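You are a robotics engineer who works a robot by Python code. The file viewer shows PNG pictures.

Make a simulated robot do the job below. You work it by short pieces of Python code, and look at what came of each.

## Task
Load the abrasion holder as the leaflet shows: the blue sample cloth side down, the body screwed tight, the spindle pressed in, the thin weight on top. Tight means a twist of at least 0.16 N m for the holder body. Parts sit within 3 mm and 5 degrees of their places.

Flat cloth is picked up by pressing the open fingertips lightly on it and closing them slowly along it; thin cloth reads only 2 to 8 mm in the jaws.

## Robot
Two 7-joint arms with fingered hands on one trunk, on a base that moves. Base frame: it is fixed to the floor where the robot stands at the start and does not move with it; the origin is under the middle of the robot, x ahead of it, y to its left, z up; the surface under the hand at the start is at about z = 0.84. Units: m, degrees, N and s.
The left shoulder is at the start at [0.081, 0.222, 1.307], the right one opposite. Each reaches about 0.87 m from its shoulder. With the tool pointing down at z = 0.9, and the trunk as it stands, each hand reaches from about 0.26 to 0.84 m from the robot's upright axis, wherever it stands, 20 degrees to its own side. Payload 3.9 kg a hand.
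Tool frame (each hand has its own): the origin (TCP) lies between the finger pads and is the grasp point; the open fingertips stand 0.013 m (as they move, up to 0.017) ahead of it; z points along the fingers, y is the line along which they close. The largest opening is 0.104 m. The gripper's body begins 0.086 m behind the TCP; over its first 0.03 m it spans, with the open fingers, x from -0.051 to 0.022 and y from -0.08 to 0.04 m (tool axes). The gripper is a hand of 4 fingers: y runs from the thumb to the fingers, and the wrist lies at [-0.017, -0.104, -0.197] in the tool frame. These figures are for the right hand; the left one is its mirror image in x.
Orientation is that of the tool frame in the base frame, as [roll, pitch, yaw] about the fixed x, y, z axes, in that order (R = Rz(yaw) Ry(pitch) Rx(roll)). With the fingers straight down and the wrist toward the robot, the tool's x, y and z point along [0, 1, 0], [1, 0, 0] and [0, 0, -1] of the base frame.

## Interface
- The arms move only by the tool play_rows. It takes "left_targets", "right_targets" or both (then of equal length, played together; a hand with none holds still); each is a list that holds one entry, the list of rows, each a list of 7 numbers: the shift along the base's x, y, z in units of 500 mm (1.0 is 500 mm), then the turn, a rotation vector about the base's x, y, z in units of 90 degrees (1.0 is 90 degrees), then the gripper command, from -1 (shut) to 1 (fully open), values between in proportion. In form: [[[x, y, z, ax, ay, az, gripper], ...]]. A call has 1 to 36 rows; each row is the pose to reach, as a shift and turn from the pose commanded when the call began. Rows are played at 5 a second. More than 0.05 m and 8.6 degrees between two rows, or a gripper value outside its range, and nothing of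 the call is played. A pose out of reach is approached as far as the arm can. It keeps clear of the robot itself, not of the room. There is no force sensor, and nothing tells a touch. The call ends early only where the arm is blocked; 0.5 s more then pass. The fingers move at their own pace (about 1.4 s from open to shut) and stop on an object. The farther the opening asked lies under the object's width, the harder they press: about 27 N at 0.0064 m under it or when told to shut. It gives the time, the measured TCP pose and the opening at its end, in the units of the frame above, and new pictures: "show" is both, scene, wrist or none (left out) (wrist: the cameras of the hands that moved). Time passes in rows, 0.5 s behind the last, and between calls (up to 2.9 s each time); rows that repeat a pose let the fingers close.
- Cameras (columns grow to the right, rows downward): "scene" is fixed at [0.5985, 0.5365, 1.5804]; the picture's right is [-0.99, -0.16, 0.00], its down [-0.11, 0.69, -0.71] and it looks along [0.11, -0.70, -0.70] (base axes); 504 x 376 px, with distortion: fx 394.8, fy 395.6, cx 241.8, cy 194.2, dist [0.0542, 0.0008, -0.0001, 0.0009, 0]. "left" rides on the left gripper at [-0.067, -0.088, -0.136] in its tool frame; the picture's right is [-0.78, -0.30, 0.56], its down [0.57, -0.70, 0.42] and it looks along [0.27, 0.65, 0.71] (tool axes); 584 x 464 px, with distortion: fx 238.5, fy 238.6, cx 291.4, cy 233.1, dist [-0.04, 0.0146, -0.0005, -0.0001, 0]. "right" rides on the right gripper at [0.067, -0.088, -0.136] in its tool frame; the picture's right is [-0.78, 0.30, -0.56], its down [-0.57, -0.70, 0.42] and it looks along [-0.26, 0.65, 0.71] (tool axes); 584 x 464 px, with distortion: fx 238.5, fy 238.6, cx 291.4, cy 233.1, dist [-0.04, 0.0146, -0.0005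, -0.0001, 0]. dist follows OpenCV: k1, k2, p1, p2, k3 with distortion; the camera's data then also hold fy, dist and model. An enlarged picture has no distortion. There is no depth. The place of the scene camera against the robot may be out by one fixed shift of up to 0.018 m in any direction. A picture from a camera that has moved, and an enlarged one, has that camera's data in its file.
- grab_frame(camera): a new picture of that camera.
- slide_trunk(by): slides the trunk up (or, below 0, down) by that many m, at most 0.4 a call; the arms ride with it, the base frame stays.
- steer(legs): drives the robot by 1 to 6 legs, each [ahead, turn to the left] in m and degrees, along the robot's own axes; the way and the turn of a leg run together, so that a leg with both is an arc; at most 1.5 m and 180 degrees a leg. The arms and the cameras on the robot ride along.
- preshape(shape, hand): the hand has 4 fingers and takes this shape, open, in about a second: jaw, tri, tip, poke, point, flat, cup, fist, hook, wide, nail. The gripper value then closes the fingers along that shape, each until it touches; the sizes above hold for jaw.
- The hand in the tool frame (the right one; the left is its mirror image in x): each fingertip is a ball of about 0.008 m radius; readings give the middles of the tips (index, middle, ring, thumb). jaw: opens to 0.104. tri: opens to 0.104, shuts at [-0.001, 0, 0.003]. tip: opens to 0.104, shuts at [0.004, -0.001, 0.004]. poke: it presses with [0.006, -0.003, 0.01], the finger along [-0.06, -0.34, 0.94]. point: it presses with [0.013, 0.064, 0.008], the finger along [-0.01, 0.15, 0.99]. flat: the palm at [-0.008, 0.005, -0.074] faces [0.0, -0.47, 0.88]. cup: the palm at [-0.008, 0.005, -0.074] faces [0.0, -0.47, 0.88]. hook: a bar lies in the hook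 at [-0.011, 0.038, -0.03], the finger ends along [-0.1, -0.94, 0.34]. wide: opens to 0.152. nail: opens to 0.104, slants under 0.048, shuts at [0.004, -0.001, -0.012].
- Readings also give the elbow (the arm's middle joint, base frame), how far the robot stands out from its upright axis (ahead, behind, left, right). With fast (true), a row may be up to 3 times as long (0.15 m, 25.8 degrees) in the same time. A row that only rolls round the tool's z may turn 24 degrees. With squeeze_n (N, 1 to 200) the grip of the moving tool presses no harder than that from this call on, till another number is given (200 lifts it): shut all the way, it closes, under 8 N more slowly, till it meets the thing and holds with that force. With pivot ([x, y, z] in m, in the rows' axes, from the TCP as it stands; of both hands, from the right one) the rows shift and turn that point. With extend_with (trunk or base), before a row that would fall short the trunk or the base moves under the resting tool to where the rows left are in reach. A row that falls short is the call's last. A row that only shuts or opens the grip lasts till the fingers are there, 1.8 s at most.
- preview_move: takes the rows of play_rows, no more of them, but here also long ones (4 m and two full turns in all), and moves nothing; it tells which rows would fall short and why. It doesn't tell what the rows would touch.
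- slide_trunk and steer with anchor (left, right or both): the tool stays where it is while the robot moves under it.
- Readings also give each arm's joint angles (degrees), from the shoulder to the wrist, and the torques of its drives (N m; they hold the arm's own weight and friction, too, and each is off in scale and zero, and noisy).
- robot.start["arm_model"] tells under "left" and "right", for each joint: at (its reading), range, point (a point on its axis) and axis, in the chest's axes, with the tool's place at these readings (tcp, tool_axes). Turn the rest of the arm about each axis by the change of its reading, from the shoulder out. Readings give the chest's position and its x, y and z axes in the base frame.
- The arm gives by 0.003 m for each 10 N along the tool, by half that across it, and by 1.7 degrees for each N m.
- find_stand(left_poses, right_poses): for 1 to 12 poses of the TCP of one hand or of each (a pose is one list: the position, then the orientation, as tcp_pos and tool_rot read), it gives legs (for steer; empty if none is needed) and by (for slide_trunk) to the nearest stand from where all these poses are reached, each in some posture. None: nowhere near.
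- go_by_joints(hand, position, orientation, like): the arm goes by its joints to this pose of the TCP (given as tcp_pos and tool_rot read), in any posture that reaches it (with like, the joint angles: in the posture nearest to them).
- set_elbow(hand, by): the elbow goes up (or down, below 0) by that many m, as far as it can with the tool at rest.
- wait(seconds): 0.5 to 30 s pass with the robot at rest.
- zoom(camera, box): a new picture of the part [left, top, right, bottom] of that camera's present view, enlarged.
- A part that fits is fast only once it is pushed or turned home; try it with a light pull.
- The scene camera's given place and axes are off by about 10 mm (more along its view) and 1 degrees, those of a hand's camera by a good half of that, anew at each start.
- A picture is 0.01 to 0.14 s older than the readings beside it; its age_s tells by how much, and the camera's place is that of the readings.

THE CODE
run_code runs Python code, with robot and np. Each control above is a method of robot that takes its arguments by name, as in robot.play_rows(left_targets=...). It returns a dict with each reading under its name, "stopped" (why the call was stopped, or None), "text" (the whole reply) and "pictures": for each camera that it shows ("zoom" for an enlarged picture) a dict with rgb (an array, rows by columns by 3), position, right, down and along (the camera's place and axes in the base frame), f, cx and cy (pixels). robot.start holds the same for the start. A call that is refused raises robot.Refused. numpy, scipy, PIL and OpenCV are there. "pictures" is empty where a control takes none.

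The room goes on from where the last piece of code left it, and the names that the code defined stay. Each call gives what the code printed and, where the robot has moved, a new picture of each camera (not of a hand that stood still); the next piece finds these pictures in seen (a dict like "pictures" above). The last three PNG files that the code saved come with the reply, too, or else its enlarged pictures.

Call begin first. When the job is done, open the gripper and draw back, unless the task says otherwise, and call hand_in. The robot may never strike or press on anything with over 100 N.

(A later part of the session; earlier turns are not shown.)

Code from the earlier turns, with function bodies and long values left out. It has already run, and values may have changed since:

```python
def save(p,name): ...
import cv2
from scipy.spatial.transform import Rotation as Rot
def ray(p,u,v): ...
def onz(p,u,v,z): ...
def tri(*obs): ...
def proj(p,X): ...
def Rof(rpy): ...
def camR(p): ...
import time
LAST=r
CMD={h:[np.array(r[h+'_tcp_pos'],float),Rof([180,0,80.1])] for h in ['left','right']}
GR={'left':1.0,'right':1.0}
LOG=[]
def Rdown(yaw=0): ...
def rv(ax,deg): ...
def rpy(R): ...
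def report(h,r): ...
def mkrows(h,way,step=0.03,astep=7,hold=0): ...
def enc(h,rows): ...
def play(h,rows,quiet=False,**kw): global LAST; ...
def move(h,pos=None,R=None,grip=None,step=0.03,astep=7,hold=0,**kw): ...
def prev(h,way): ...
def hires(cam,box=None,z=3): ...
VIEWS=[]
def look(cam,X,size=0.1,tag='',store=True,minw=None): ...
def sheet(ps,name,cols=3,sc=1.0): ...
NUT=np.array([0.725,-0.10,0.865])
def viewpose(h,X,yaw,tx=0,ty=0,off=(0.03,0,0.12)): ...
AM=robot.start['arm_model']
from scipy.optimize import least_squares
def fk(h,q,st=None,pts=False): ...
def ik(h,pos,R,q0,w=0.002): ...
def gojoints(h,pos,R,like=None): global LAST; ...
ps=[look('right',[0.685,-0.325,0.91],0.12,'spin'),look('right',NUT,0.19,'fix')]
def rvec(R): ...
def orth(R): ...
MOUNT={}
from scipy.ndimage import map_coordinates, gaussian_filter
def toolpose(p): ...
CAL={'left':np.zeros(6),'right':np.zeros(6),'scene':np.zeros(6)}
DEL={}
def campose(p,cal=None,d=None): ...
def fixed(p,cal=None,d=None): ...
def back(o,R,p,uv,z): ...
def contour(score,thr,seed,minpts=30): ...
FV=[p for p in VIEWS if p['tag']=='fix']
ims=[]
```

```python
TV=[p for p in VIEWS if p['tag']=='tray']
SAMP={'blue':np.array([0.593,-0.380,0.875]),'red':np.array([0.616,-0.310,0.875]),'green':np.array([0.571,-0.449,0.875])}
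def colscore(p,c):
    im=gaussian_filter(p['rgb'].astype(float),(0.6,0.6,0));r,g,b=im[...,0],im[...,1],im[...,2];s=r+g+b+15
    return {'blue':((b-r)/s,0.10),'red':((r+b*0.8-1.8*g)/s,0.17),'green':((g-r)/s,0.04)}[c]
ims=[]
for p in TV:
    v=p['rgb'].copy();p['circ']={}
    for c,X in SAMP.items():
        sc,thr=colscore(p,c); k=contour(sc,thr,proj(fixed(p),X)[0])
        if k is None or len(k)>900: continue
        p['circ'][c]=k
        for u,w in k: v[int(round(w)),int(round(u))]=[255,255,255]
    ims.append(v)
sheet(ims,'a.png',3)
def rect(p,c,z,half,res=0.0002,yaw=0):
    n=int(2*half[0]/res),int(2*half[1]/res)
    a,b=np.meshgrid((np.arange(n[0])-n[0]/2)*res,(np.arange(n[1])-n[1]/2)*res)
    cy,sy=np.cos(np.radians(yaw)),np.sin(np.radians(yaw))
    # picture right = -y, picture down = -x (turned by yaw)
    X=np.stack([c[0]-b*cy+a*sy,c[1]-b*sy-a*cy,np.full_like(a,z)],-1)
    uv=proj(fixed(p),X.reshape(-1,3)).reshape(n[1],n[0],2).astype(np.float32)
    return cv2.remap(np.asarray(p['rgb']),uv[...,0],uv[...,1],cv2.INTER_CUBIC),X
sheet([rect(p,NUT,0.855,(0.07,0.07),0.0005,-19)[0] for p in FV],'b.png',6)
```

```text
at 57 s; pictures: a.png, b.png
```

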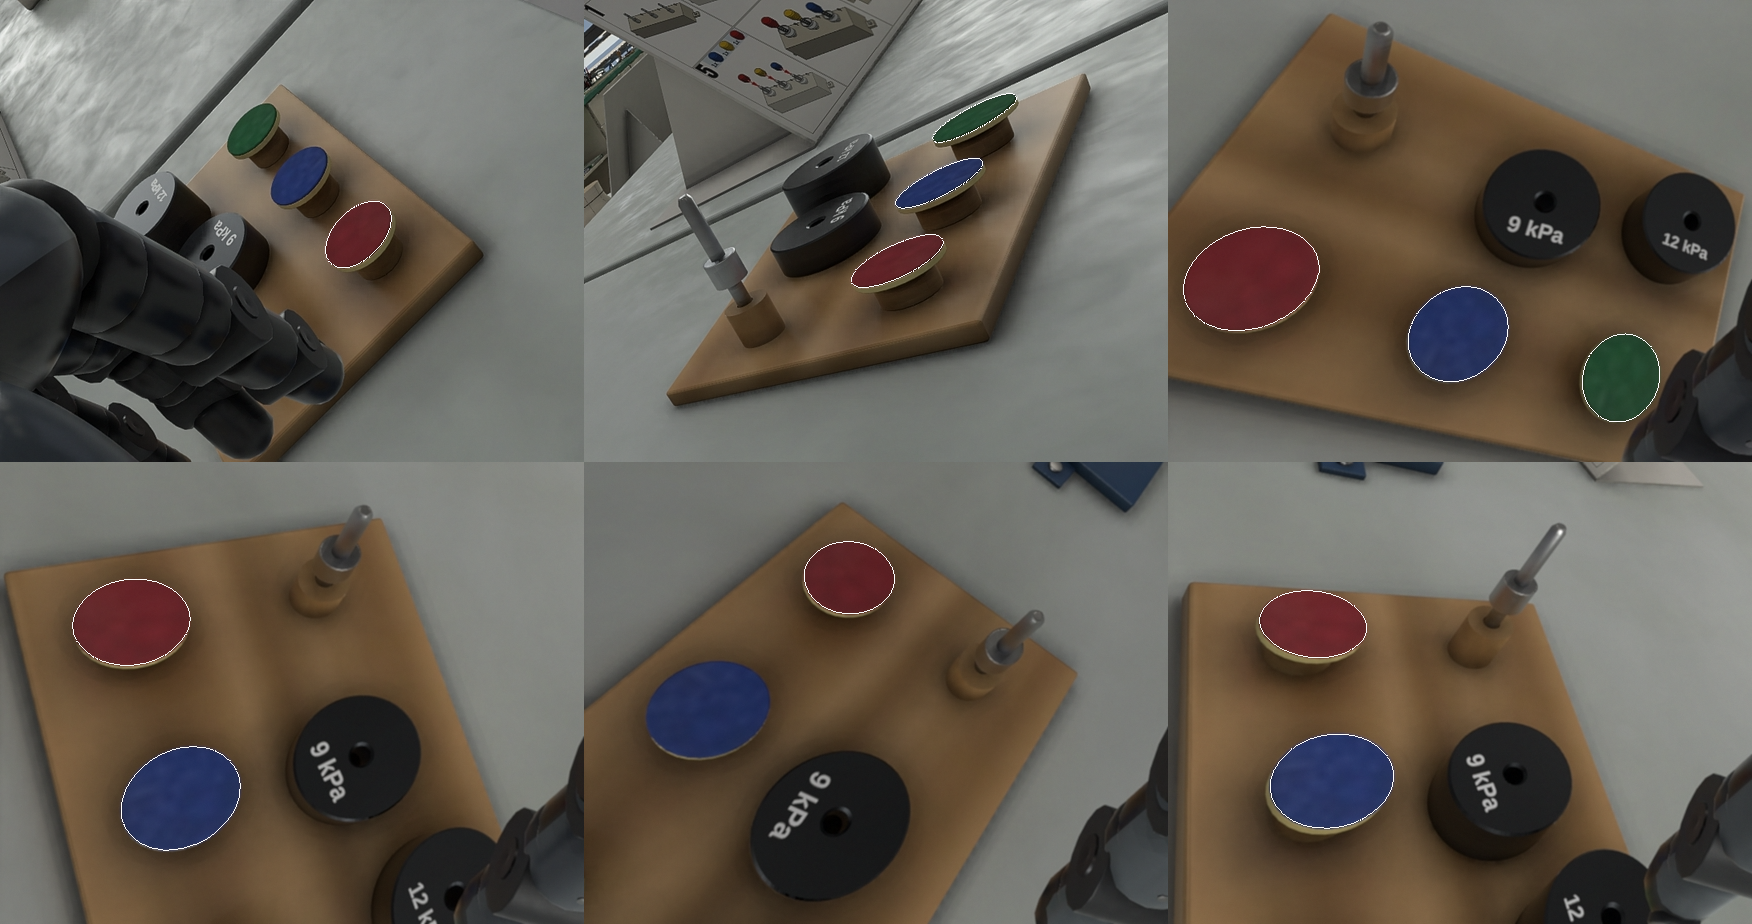

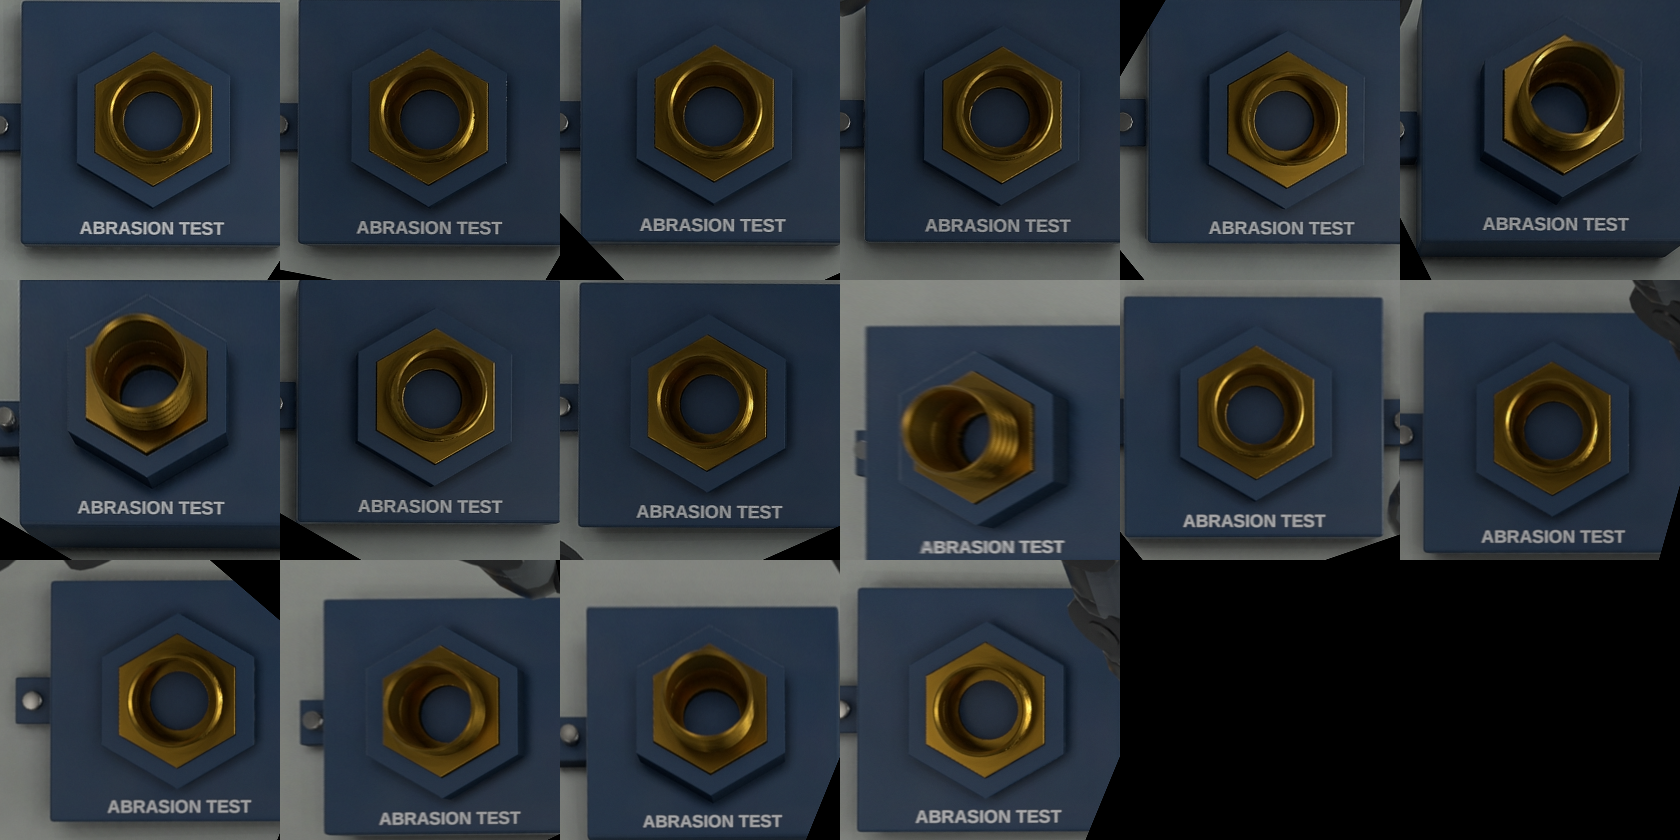

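```python
def textpts():
    ref,Xr=rect(FV[1],NUT,0.855,(0.08,0.08),0.0002,-19)
    g=ref[...,0].astype(np.float32)
    # text sits at about rows 600-640 of this picture
    sub=g[590:660,200:650]; ys,xs=np.where(sub>110); y0=int(np.median(ys))+590; xa,xb=xs.min()+200,xs.max()+200
    cen=[(xa+45,y0),(xb-45,y0)]
    for p in FV:
        im,X=rect(p,NUT,0.855,(0.08,0.08),0.0002,-19); gi=im[...,0].astype(np.float32); out=[]
        for cx,cy in cen:
            t=g[cy-25:cy+26,cx-55:cx+56]; m=cv2.matchTemplate(gi,t,cv2.TM_CCOEFF_NORMED); _,mx,_,(x,y)=cv2.minMaxLoc(m)
            dx=(m[y,x-1]-m[y,x+1])/(2*(m[y,x-1]-2*m[y,x]+m[y,x+1])); dy=(m[y-1,x]-m[y+1,x])/(2*(m[y-1,x]-2*m[y,x]+m[y+1,x]))
            Xw=np.array([map_coordinates(X[...,k],[[y+25+dy],[x+55+dx]],order=1)[0] for k in range(3)])
            out.append(proj(fixed(p),Xw)[0] if mx>0.7 else None)
        p['txt']=out
textpts()
def hexd(Q,c,ap,yaw):
    a=yaw+np.arange(6)*np.pi/3; return ((Q[:,:2]-c[:2])@np.stack([np.cos(a),np.sin(a)])).max(1)-ap
BV=FV+TV
keys=sorted({(p['cam'],p['t']) for p in BV})
def unpack(x):
    cal={'left':x[0:6],'right':x[6:12]}
    return cal,x[12:17],x[17:22],x[22:30],{k:x[30+6*i:36+6*i] for i,k in enumerate(keys)}
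def res(x,det=False):
    cal,hx,tx,sp,D=unpack(x); out=[];info=[]
    for p in BV:
        o,R=campose(p,cal[p['cam']],D[(p['cam'],p['t'])]); n0=len(out)
        if 'hex' in p:
            k=p['hex'][::8];Q=back(o,R,p,k,hx[2]); s=np.linalg.norm(Q-o,axis=1)/0.27*np.linalg.norm(Q-o,axis=1)/(o[2]-hx[2])
            out.append(hexd(Q,hx[:3],hx[3],hx[4])/s/0.0002*0.5)
            for j,uv in enumerate(p['txt']):
                if uv is not None:
                    Q=back(o,R,p,uv,tx[4])[0]; out.append((Q[:2]-tx[2*j:2*j+2])/0.0001/s.mean())
        for c,k in p.get('circ',{}).items():
            j=['blue','red','green'].index(c);Q=back(o,R,p,k[::10],sp[6]);s=np.linalg.norm(Q-o,axis=1)**2/0.27/(o[2]-sp[6])
            out.append((np.linalg.norm(Q[:,:2]-sp[2*j:2*j+2],axis=1)-sp[7])/s/0.0002*0.6)
        info.append((p['id'],round(float(np.median(np.abs(np.concatenate(out[n0:])))),2)))
    if det: return info
    v=np.concatenate(out); v=np.sign(v)*np.sqrt(2*np.log1p(v*v/2))
    pr=[np.r_[D[k][:3]/0.00035,D[k][3:]/np.radians(0.04)] for k in keys]+[np.r_[c[:3]/0.006,c[3:]/np.radians(0.8)] for c in cal.values()]
    return np.concatenate([v]+pr)
x0=np.r_[np.zeros(12),0.73,-0.108,0.86,0.029,np.radians(11),0.69,-0.07,0.675,-0.12,0.855,0.593,-0.38,0.616,-0.31,0.571,-0.449,0.875,0.019,np.zeros(6*len(keys))]
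o,R=campose(FV[1]); x0[17:19]=back(o,R,FV[1],FV[1]['txt'][0],0.855)[0,:2];x0[19:21]=back(o,R,FV[1],FV[1]['txt'][1],0.855)[0,:2]
t=time.time()
s=least_squares(lambda z:res(np.r_[z,x0[30:]]),x0[:30],x_scale=0.001); x0[:30]=s.x
s=least_squares(res,x0,x_scale=0.001,max_nfev=25); XS=s.x
cal,hx,tx,sp,D=unpack(XS); print(time.time()-t,s.cost)
for h in cal: print(h,cal[h][:3]*1e3,np.degrees(cal[h][3:]))
print('hex',hx,np.degrees(hx[4]),'txt',tx,'samples',sp); print(res(XS,True))
sd=np.sqrt(np.diag(np.linalg.inv(s.jac.T@s.jac))); print(sd[:30]*1e3)
print(np.round(np.array([np.r_[D[k][:3]*1e3,np.degrees(D[k][3:])] for k in keys]),2))
```

```text
30.471345901489258 90.90275306572981
left [0.1389 0.916  7.1518] [ 0.217  -0.4041  0.1632]
right [-7.7057  8.1488  3.2491] [ 0.2426 -0.7286  0.5836]
hex [ 0.7292 -0.1105  0.8592  0.0284  0.1846] 10.57707149223093 txt [ 0.6889 -0.068   0.6715 -0.1181  0.8541] samples [ 0.5928 -0.3914  0.6179 -0.3204  0.5677 -0.4621  0.8713  0.0189]
[(0, 0.1), (1, 0.07), (2, 0.09), (3, 0.13), (4, 0.13), (6, 0.18), (8, 0.27), (9, 0.1), (10, 0.08), (22, 0.27), (23, 0.19), (24, 0.13), (25, 0.19), (26, 0.11), (27, 0.15), (28, 0.18), (5, 0.24), (7, 0.34), (17, 0.12), (18, 0.1), (19, 0.25), (20, 0.1)]
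[0.4146 0.4241 0.6406 1.501  1.2706 1.109  0.5034 0.5436 0.6679 1.8583 1.6016 1.1997 0.1495 0.1492 0.3324 0.0558 2.0728 0.1628 0.1666 0.1639 0.1552 0.3342
 0.2647 0.2502 0.2364 0.2271 0.3482 0.3549 0.4022 0.0378]
[[ 0.24  0.16  0.08  0.01 -0.01  0.  ]
 [-0.48 -0.28  0.02 -0.01  0.01 -0.01]
 [-0.3  -0.3  -0.17 -0.01  0.01 -0.  ]
 [ 0.16 -0.36  0.04 -0.01 -0.01 -0.  ]
 [ 0.29 -0.41  0.1  -0.01 -0.01 -0.01]
 [-0.25  0.08 -0.37  0.01  0.02  0.01]
 [ 0.31 -0.32  0.26 -0.01 -0.   -0.  ]
 [-0.2  -0.03  0.04 -0.    0.    0.  ]
 [-0.5   0.22  0.1   0.01  0.01  0.  ]
 [-0.07  0.06 -0.14  0.    0.    0.  ]
 [-0.01 -0.23 -0.12 -0.01 -0.    0.  ]
 [ 0.14  0.03  0.09  0.   -0.   -0.  ]
 [-0.01  0.2   0.29  0.02  0.01 -0.  ]
 [-0.33  0.67  0.24  0.02  0.01  0.01]
 [-0.01  0.16 -0.08  0.   -0.    0.01]
 [ 0.29  0.11 -0.33  0.   -0.01 -0.01]
 [ 0.76 -0.32  0.2  -0.01 -0.02 -0.01]
 [-0.31  0.42 -0.3   0.01  0.02  0.  ]
 [ 0.27  0.13  0.05  0.   -0.01 -0.01]]
at 57 s; pictures: none, as the robot has not moved
```

```python
CAL['left']=cal['left'].copy();CAL['right']=cal['right'].copy();DEL.update({k:v.copy() for k,v in D.items()})
NUT=hx[:3].copy(); BLUE=np.array([sp[0],sp[1],sp[6]])
def circ(c,r,n=None,N=90):
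    n=np.array([0,0,1.]) if n is None else np.array(n)/np.linalg.norm(n)
    a=np.cross(n,[1,0,0] if abs(n[0])<0.9 else [0,1,0]);a/=np.linalg.norm(a);b=np.cross(n,a);t=np.linspace(0,2*np.pi,N,endpoint=False)
    return np.array(c)+r*(np.cos(t)[:,None]*a+np.sin(t)[:,None]*b)
COL=[(255,60,60),(60,255,60),(80,160,255),(255,255,0),(255,0,255),(0,255,255),(255,255,255),(255,150,0)]
def over(p,curves,out=560,pad=1.35,gain=1.5,ctr=None,half=None):
    q=fixed(p); uvs=[proj(q,c) for c in curves]; A=np.concatenate(uvs)
    c=(A.max(0)+A.min(0))/2 if ctr is None else np.array(ctr); hw=(A.max(0)-A.min(0)).max()/2*pad if half is None else half; s=out/(2*hw)
    M=np.array([[s,0,out/2-s*c[0]],[0,s,out/2-s*c[1]]])
    im=cv2.warpAffine(np.asarray(p['rgb']),M,(out,out),flags=cv2.INTER_CUBIC)
    im=np.clip(255*(im/255.)**(1/gain),0,255).astype(np.uint8)
    for k,uv in enumerate(uvs):
        for u,v in uv: cv2.circle(im,(int(round((s*u+M[0,2])*16)),int(round((s*v+M[1,2])*16))),14,COL[k%8],-1,cv2.LINE_AA,4)
    cv2.putText(im,str(p.get('id','')),(5,20),0,0.6,(255,255,255),1)
    return im
def rev(xy,prof,N=60): return [circ([xy[0],xy[1],z],r,N=N) for r,z in prof]
cv=rev(NUT,[(0.020,0.869),(0.0225,0.868),(0.0225,0.8592),(0.0145,0.856),(0.0195,0.857)])
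sheet([over(VIEWS[i],cv) for i in (1,4,6,8,22,27)],'a.png',3)
```

```text
at 57 s; pictures: a.png
```

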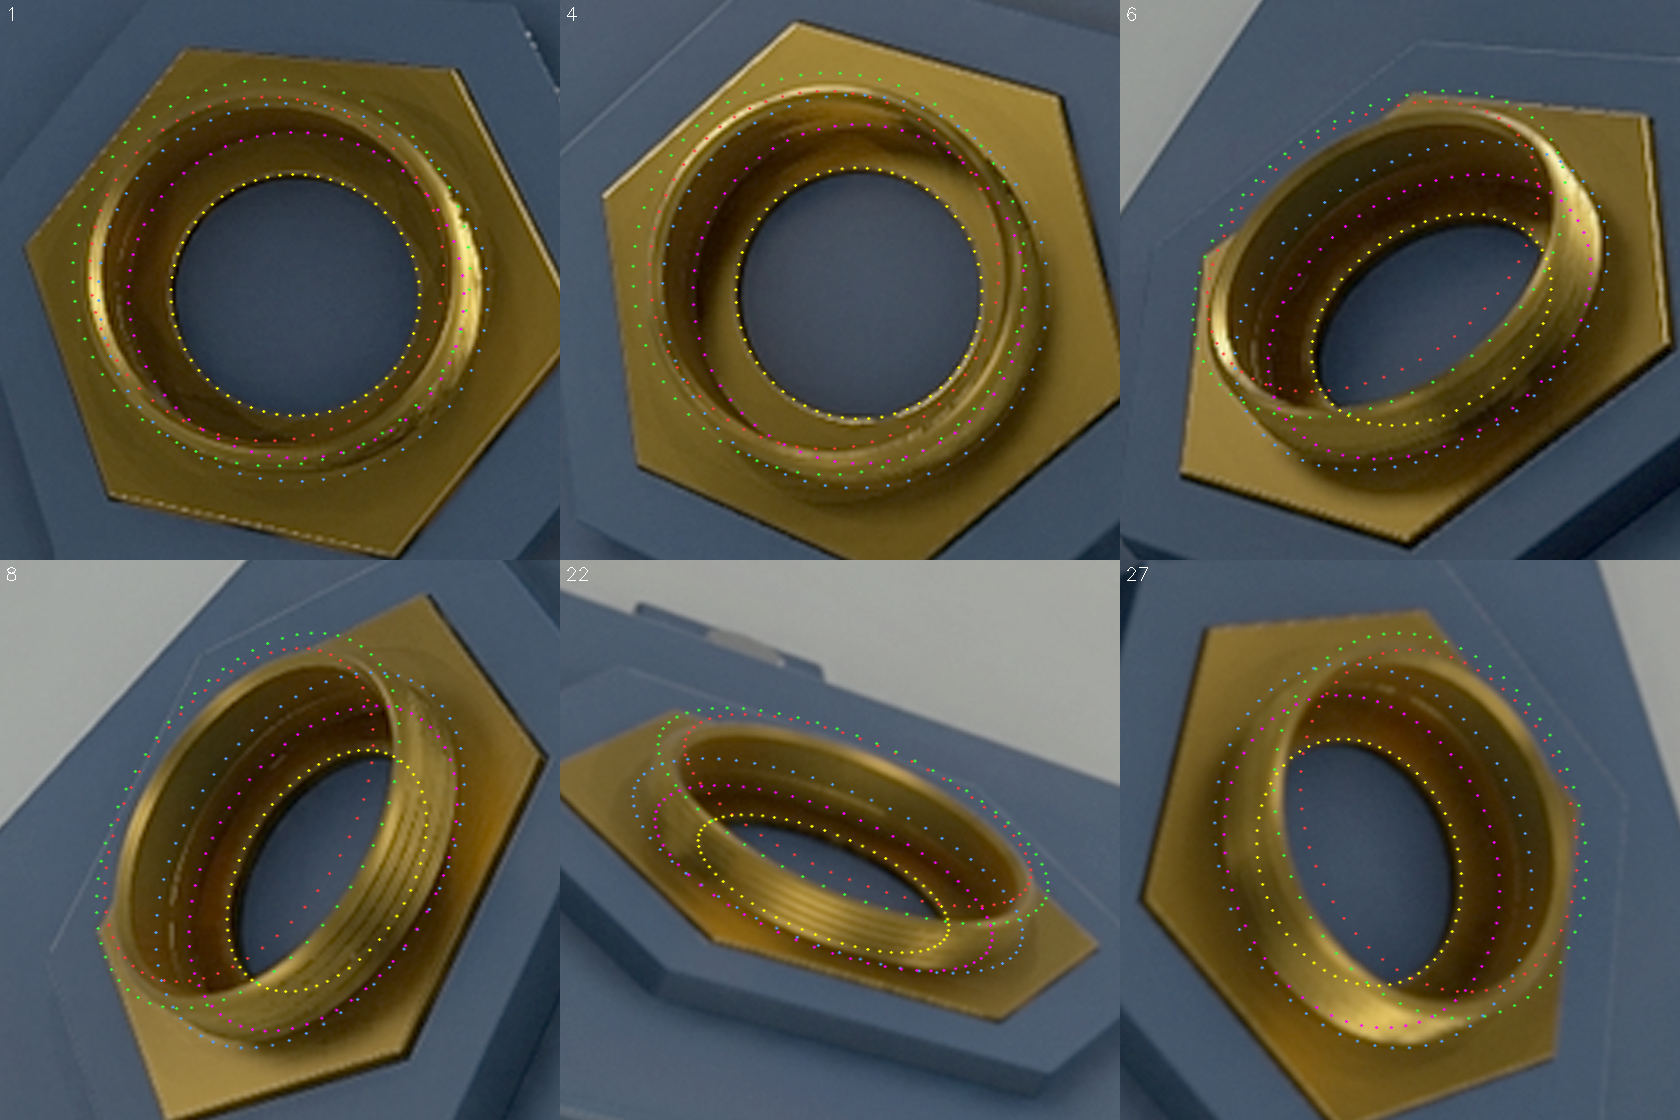

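```python
cv=rev(NUT,[(0.0195,0.8655),(0.0208,0.8665),(0.0217,0.8592),(0.0145,0.8555),(0.0195,0.8555)])
sheet([over(VIEWS[i],cv) for i in (4,6,8)],'a.png',3)
F=lambda i:fixed(VIEWS[i])
print([(p['id'],p['tag']) for p in VIEWS])
print('body top',tri((F(11),268,155),(F(13),1377-1168,175),(F(15),808-584,605-462)))
print('ins top',tri((F(12),834-584,263),(F(14),315,697-462),(F(16),1425-1168,680-462)))
print('9kPa hole',tri((F(17),377,202),(F(18),946-584,292),(F(19),252,821-462),(F(20),931-584,773-462),(F(7),1400-1168,221)))
print('12kPa hole',tri((F(17),523,220),(F(18),1040-584,432),(F(7),1409-1168,161),(F(5),142,208)))
print('spindle top',tri((F(17),212,28),(F(18),949-584,48),(F(19),453,615-462),(F(20),977-584,527-462),(F(7),1268-1168,196),(F(21),376,166)))
```

```text
[(0, 'fix'), (1, 'fix'), (2, 'fix'), (3, 'fix'), (4, 'fix'), (5, 'tray'), (6, 'fix'), (7, 'tray'), (8, 'fix'), (9, 'fix'), (10, 'fix'), (11, 'body'), (12, 'ins'), (13, 'body'), (14, 'ins'), (15, 'body'), (16, 'ins'), (17, 'tray'), (18, 'tray'), (19, 'tray'), (20, 'tray'), (21, 'spin'), (22, 'fix'), (23, 'fix'), (24, 'fix'), (25, 'fix'), (26, 'fix'), (27, 'fix'), (28, 'fix')]
body top (array([0.7297, 0.1059, 0.8859]), [0.0002, 0.0004, 0.0005])
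ins top (array([0.7068, 0.2009, 0.8638]), [0.0004, 0.0005, 0.0004])
9kPa hole (array([ 0.6506, -0.424 ,  0.8727]), [0.0003, 0.0005, 0.0001, 0.0002, 0.0003])
12kPa hole (array([ 0.6402, -0.4982,  0.8824]), [0.0002, 0.0004, 0.0007, 0.0003])
spindle top (array([ 0.6885, -0.3455,  0.9483]), [0.0002, 0.0005, 0.0002, 0.0005, 0.0008, 0.0003])
at 57 s; pictures: a.png
```

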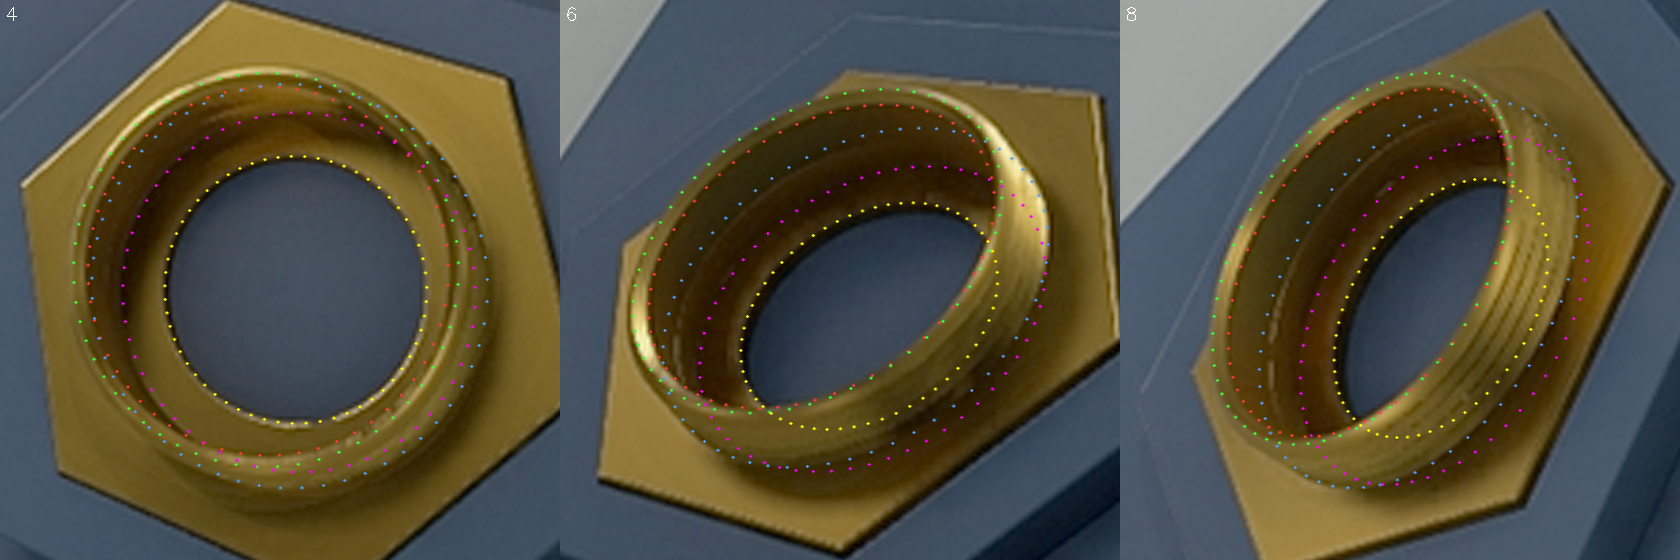

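```python
BODY=np.array([0.7297,0.1059,0.8859]);INS=np.array([0.7068,0.2009,0.8638]);W9=np.array([0.6506,-0.424,0.8727]);SPIN=np.array([0.6885,-0.3455,0.9483])
a=[over(VIEWS[15],rev(BODY,[(0.011,0.8859),(0.0045,0.8859),(0.012,0.870),(0.026,0.854),(0.026,0.840)]),pad=1.15),
over(VIEWS[16],rev(INS,[(0.0045,0.8638),(0.006,0.846),(0.0185,0.846),(0.0185,0.840)]),pad=1.15),
over(VIEWS[21],rev(SPIN,[(0.002,0.9483),(0.004,0.943),(0.009,0.908),(0.009,0.893),(0.004,0.875),(0.011,0.875),(0.011,0.852)],30),pad=1.15),
over(VIEWS[7],rev(SPIN,[(0.002,0.9483),(0.004,0.943),(0.009,0.908),(0.009,0.893),(0.004,0.875),(0.011,0.875),(0.011,0.852)],30),pad=1.15),
over(VIEWS[20],rev(W9,[(0.025,0.8727),(0.0045,0.8727),(0.025,0.852)]),pad=1.15),
over(VIEWS[7],rev(BLUE,[(0.019,0.8713),(0.019,0.867),(0.012,0.852)]),pad=1.15)]
sheet(a,'a.png',3)
```

```text
at 57 s; pictures: a.png
```

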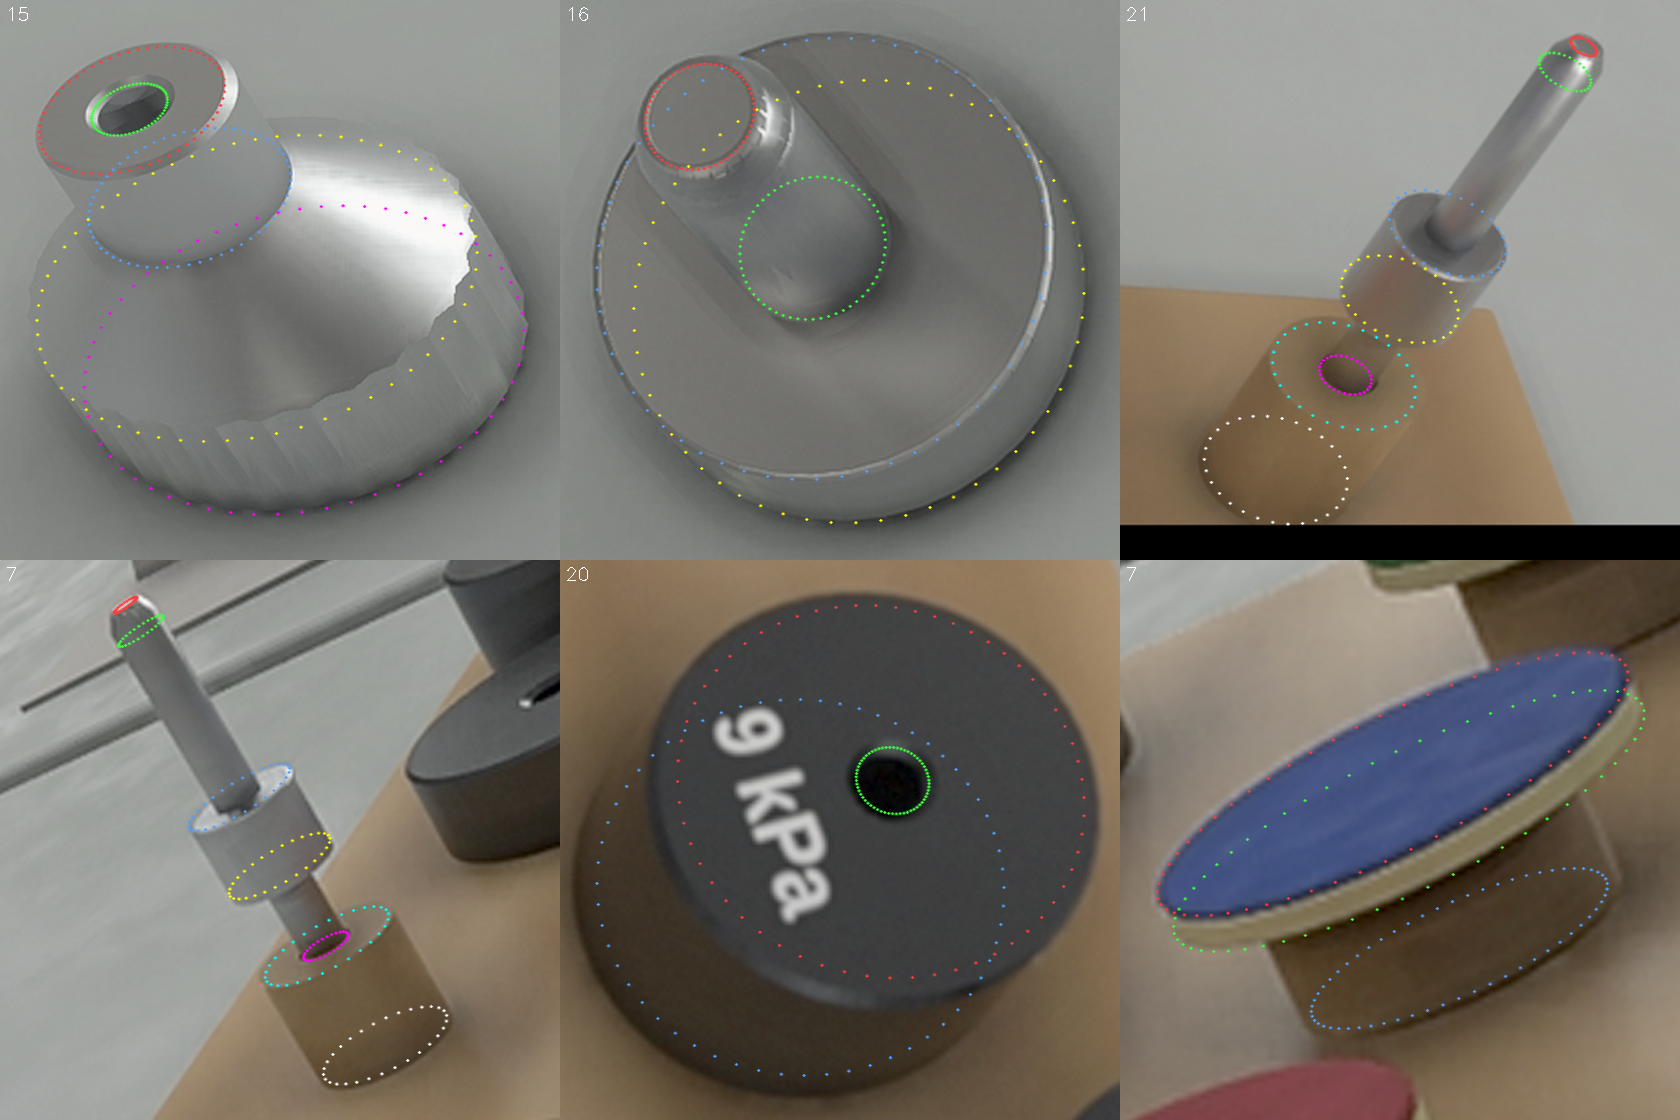

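```python
def shape(h,s):
    global LAST
    r=robot.preshape(shape=s,hand=h); LAST=r; GR[h]=1.0; print(h,s,r[h+'_opening'],r[h+'_fingertips']); return r
def grip(h,g,n=2,quiet=False,**kw):
    r=play(h,[(CMD[h][0].copy(),CMD[h][1].copy(),g)]*n,quiet=True,**kw)
    if not quiet: print(h,'g',round(g,3),'open',r[h+'_opening'],r[h+'_fingertips'])
    return r
_play=play
move('right',[0.72,-0.20,1.08],Rdown(20))
move('right',[0.60,-0.36,1.06],Rdown(0))
shape('right','tri')
ps=[];TRI={}
for g in (0.5,0.2,0.0,-0.15,-0.3,-0.5,-0.8):
    r=grip('right',g); TRI[g]=(r['right_opening'],np.array(r['right_fingertips']))
    if g in(0.2,-0.3,-0.8):
        ps.append(look('right',CMD['right'][0],0.14,'fing'))
sheet(ps,'a.png',3)
```

```text
MSG ["right joints allow a turn about the tool's z of: [90.0, -130.0]"]
right t 58.4 pos [ 0.7182 -0.1994  1.0807] err mm [-1.8  0.6  0.7] deg [ 0.1  0.  -0.1] open 0.1035 J [35.6, 21.7, -24.6, 105.7, 31.6, -87.5, 14.2] stop None
MSG ["right joints allow a turn about the tool's z of: [80.0, -220.0]"]
right t 60.3 pos [ 0.5987 -0.3626  1.0605] err mm [-1.3 -2.6  0.5] deg [0.  0.1 0. ] open 0.1035 J [8.7, 32.1, -6.6, 128.3, 28.4, -91.0, 18.3] stop None
right tri 0.1037 [[0.0124, 0.0586, 0.0029], [-0.0111, 0.0605, 0.0035], [-0.03, -0.0069, -0.0507], [0.0004, -0.0606, 0.0016]]
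MSG ["right joints allow a turn about the tool's z of: [80.0, -220.0]"]
right g 0.5 open 0.0773 [[0.0105, 0.0458, 0.0039], [-0.0109, 0.0465, 0.0037], [-0.03, -0.0065, -0.054], [-0.001, -0.0469, 0.0033]]
MSG ["right joints allow a turn about the tool's z of: [80.0, -220.0]"]
right g 0.2 open 0.0619 [[0.0099, 0.0389, 0.0043], [-0.0115, 0.0383, 0.0042], [-0.03, -0.0065, -0.054], [0.0001, -0.0387, 0.0028]]
MSG ["right joints allow a turn about the tool's z of: [80.0, -220.0]"]
right g 0.0 open 0.0516 [[0.01, 0.0341, 0.0038], [-0.0109, 0.0337, 0.0036], [-0.03, -0.0065, -0.054], [-0.0005, -0.0337, 0.0024]]
MSG ["right joints allow a turn about the tool's z of: [80.0, -220.0]"]
right g -0.15 open 0.0449 [[0.0092, 0.0301, 0.0042], [-0.0114, 0.0299, 0.0035], [-0.03, -0.0065, -0.054], [0.0001, -0.0312, 0.0029]]
MSG ["right joints allow a turn about the tool's z of: [80.0, -220.0]"]
right g -0.3 open 0.0354 [[0.0093, 0.0261, 0.004], [-0.0112, 0.0256, 0.0032], [-0.03, -0.0065, -0.054], [0.0001, -0.0256, 0.0033]]
MSG ["right joints allow a turn about the tool's z of: [80.0, -220.0]"]
right g -0.5 open 0.0233 [[0.0091, 0.0203, 0.0043], [-0.0116, 0.0203, 0.0046], [-0.03, -0.0065, -0.054], [0.0004, -0.0193, 0.0026]]
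MSG ["right joints allow a turn about the tool's z of: [80.0, -220.0]"]
right g -0.8 open 0.0115 [[0.0089, 0.0126, 0.0039], [-0.0108, 0.012, 0.0044], [-0.03, -0.0065, -0.054], [0.0, -0.0127, 0.0016]]
at 69 s; pictures: scene, right, a.png
```

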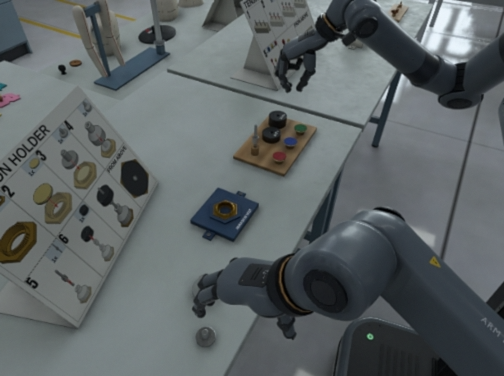

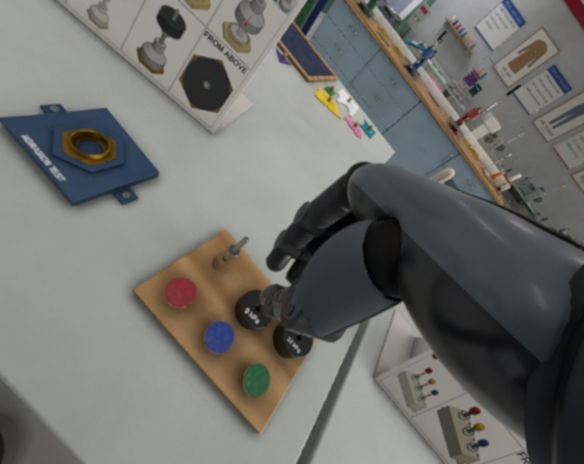

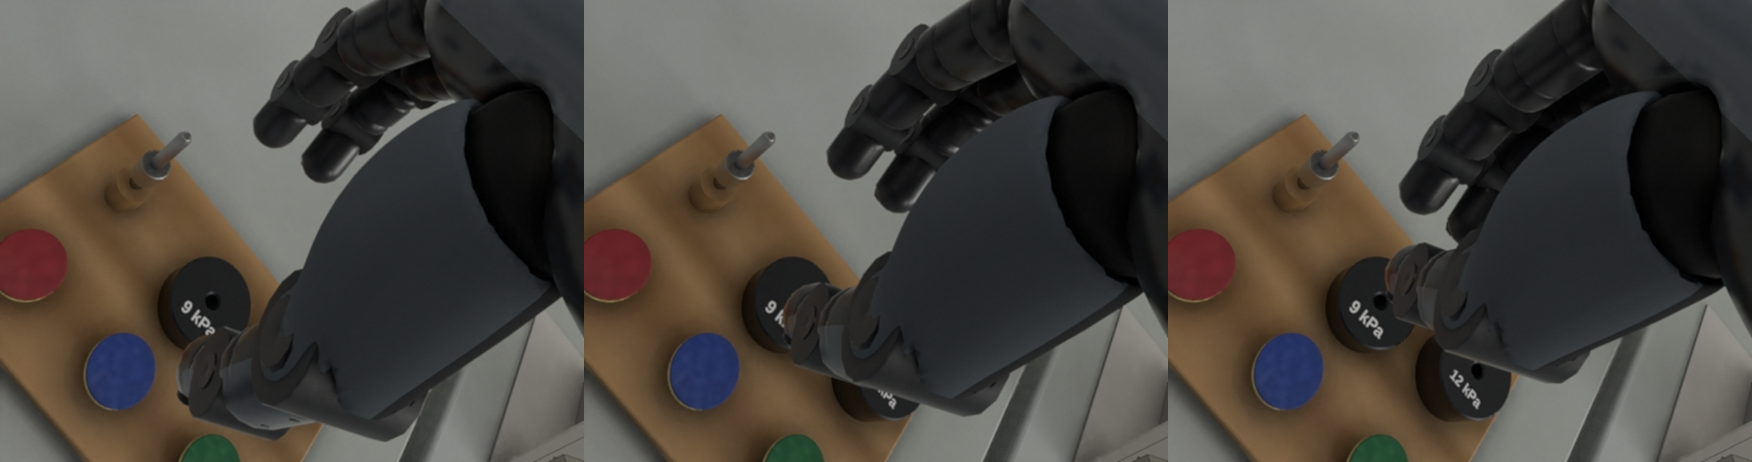

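```python
def Rzy(z,y):
    z=np.array(z,float);z/=np.linalg.norm(z);y=np.array(y,float);y-=z*(y@z);y/=np.linalg.norm(y);return np.stack([np.cross(y,z),y,z],1)
def margin(h,q):
    lo,hi=np.array(AM[h]['range']).T; return float(np.min(np.minimum(q-lo,hi-q)))
H=np.array([0.62,-0.13,1.05])
qr0=LAST['right_joint angles'];ql0=[31,21.6,-41.3,100.8,8.7,-83.5,51.6]
for az in (80,):
  for el in (0,20):
    a=np.array([np.cos(np.radians(az))*np.cos(np.radians(el)),np.sin(np.radians(az))*np.cos(np.radians(el)),np.sin(np.radians(el))])
    f=np.array([np.sin(np.radians(az)),-np.cos(np.radians(az)),0])
    for roll in (-90,-45,0,45,90):
        Rr=rv(a,roll)@Rzy(a,f); qr,er=ik('right',H,Rr,[10,20,0,100,0,0,0])
        Rl=rv(a,roll)@Rzy(-a,f); ql,e2=ik('left',H,Rl,[10,20,0,100,0,0,0])
        print(el,roll,'y',np.round(Rr[:,1],2),'R',np.round(qr),round(er,2),round(margin('right',qr)),'| L',np.round(ql),round(e2,2),round(margin('left',ql)))
```

```text
0 -90 y [-0.  0.  1.] R [ 24.  26. -46.  63.  -5.  83.  53.] 0.0 32 | L [ 25.  23. -48.  62.  -5.  80.  51.] 0.0 35
0 -45 y [ 0.7  -0.12  0.71] R [ 13.  38. -49.  90.  12.  48.  76.] 0.0 54 | L [ 15.  34. -52.  90.  13.  44.  73.] 0.0 54
0 0 y [ 0.98 -0.17  0.  ] R [ -9.  10. -11. 118.  80. -44.  25.] 0.0 26 | L [ -7.  10. -18. 117.  74. -37.  29.] 0.0 27
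0 45 y [ 0.7  -0.12 -0.71] R [ -4.   1.  -9. 123.  50. -75.  82.] 0.0 21 | L [ -4.  -8. -12. 121.  41. -76.  80.] 0.0 15
0 90 y [-0.  0. -1.] R [ 30.  55. -44.  95. -69.  57. -72.] 0.0 49 | L [ 35.  51. -49.  95. -72.  53. -67.] 0.0 49
20 -90 y [-0.06 -0.34  0.94] R [ 27.  11. -42.  43.   1. 103.  51.] 0.0 12 | L [ 28.  37. -53.  78. -10.  62.  57.] 0.0 53
20 -45 y [ 0.65 -0.36  0.66] R [ 12.  23. -46.  76.  13.  66.  80.] 0.0 46 | L [ -1.   2.  -7. 110.  89. -57. -30.] 0.0 25
20 0 y [ 0.98 -0.17  0.  ] R [-10. -10.   2. 106.  96. -58.  10.] 0.0 13 | L [ -5.  10. -22. 123.  43. -48.  45.] 0.0 21
20 45 y [ 0.74  0.12 -0.66] R [ -6.   8.  -8. 115.  78. -60.  74.] 0.0 29 | L [  0. -23. -14. 121.  11. -91.  73.] 0.0 0
20 90 y [ 0.06  0.34 -0.94] R [ 19.  44. -37.  88. -56.  59. -92.] 0.0 56 | L [  19.   -7.  -13.  112.   33. -115.  128.] 0.0 0
at 69 s; pictures: none, as the robot has not moved
```

```python
import io,contextlib
H=np.array([0.65,-0.10,1.06]); az=80
A=np.array([np.cos(np.radians(az)),np.sin(np.radians(az)),0]); f=np.array([np.sin(np.radians(az)),-np.cos(np.radians(az)),0])
RRH=rv(A,35)@Rzy(A,f); RLH=rv(A,-55)@Rzy(-A,f)
print(RRH,RLH)
prev('right',[(H-A*0.12+[0,0,0.03],RRH),(H,RRH)])
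prev('left',[(H+A*0.15+[0,0,0.03],RLH),(H,RLH),(H+A*0.08,RLH),([0.729,-0.11,1.0],Rdown(-50)),([0.729,-0.11,0.875],Rdown(-50))])
```

```text
[[ 0.5649  0.8067  0.1736]
 [-0.0996 -0.1422  0.9848]
 [ 0.8192 -0.5736 -0.    ]] [[ 0.8067  0.5649 -0.1736]
 [-0.1422 -0.0996 -0.9848]
 [-0.5736  0.8192  0.    ]]
every row is in reach
right fingertips at the last pose, as now bent (base frame): [[0.666, -0.099, 1.059], [0.654, -0.097, 1.044], [0.618, -0.149, 1.039], [0.64, -0.096, 1.067]]
every row is in reach
left fingertips at the last pose, as now bent (base frame): [[0.758, -0.164, 0.872], [0.776, -0.15, 0.871], [0.795, -0.135, 0.875], [0.691, -0.065, 0.874]]
at 69 s; pictures: scene
```

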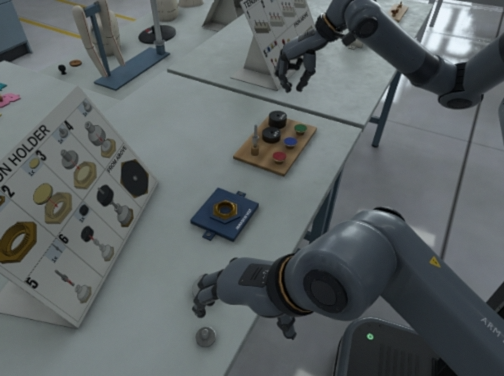

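```python
def play(h,rows,quiet=False,**kw):
    global LAST
    while rows:
        n=0
        for p,R,g in rows[:36]:
            if np.degrees(np.linalg.norm(Rot.from_matrix(R@CMD[h][1].T).as_rotvec()))>165: break
            n+=1
        ch,rows=rows[:n],rows[n:]
        r=robot.play_rows(**{h+'_targets':[enc(h,ch)]},**kw); LAST=r
        CMD[h]=[ch[-1][0].copy(),ch[-1][1].copy()]; GR[h]=ch[-1][2]
        LOG.append((h,CMD[h][0].copy(),CMD[h][1].copy(),{k:v for k,v in r.items() if k not in('pictures',)}))
        extra=[l for l in r['text'].split('\n') if not any(l.startswith(s) for s in ('time_s','left_','right_','trunk travel','robot x','stands out','chest ','left joints allow','right joints allow'))]
        if extra: print('MSG',extra)
        if r['stopped']:
            report(h,r); raise RuntimeError('stopped: '+str(r['stopped']))
    if not quiet: report(h,r)
    return r
shape('left','tri')
move('right',H-A*0.12+[0,0,0.03],RRH,grip=-0.27)
move('left',H+A*0.18+[0,0,0.03],RLH,grip=-0.27)
move('right',H); move('left',H+A*0.06,hold=2)
def tipsW(h,st=None):
    st=st or LAST; return np.array(st[h+'_tcp_pos'])+np.array(st[h+'_fingertips'])@Rof(st[h+'_tool_rot']).T
def balls(p,pts,r=0.008):
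    o=campose(p)[0]; return [circ(x,r,x-o,30) for x in pts]
pl=look('left',H+A*0.02,0.15,'reh');pr=look('right',H+A*0.04,0.15,'reh');ps_=look('scene',H+A*0.03,0.2,'reh')
T=np.r_[tipsW('right')[[0,1,3]],tipsW('left')[[0,1,3]]]
sheet([over(pl,balls(pl,T),700,1.2,2),over(pr,balls(pr,T),700,1.2,2),ps_],'a.png',3)
```

```text
left tri 0.1041 [[-0.0122, 0.0591, 0.0027], [0.0113, 0.06, 0.004], [0.0303, -0.007, -0.0505], [0.0005, -0.0606, 0.0012]]
right t 73.6 pos [ 0.6283 -0.2183  1.0912] err mm [-0.9 -0.1  1.2] deg [ 0.1 -0.1 -0. ] open 0.0371 J [0.1, 11.9, 2.9, 122.2, 66.3, -73.0, 73.9] stop None
left t 77.2 pos [0.6795 0.077  1.09  ] err mm [-1.8 -0.3  0. ] deg [-0.1 -0.1  0.1] open 0.0361 J [9.2, 12.2, 22.1, 84.8, 127.2, -83.5, -43.6] stop None
right t 78.8 pos [ 0.6492 -0.0986  1.0593] err mm [-0.8  1.4 -0.7] deg [ 0.1 -0.1 -0. ] open 0.0371 J [1.5, 13.9, -19.6, 119.0, 52.1, -54.4, 83.5] stop None
left t 80.7 pos [ 0.6599 -0.0439  1.0603] err mm [-0.5 -3.   0.3] deg [0.  0.1 0. ] open 0.0361 J [7.1, 11.9, 3.1, 85.8, 131.8, -69.6, -56.7] stop None
at 81 s; pictures: scene, right, left
```

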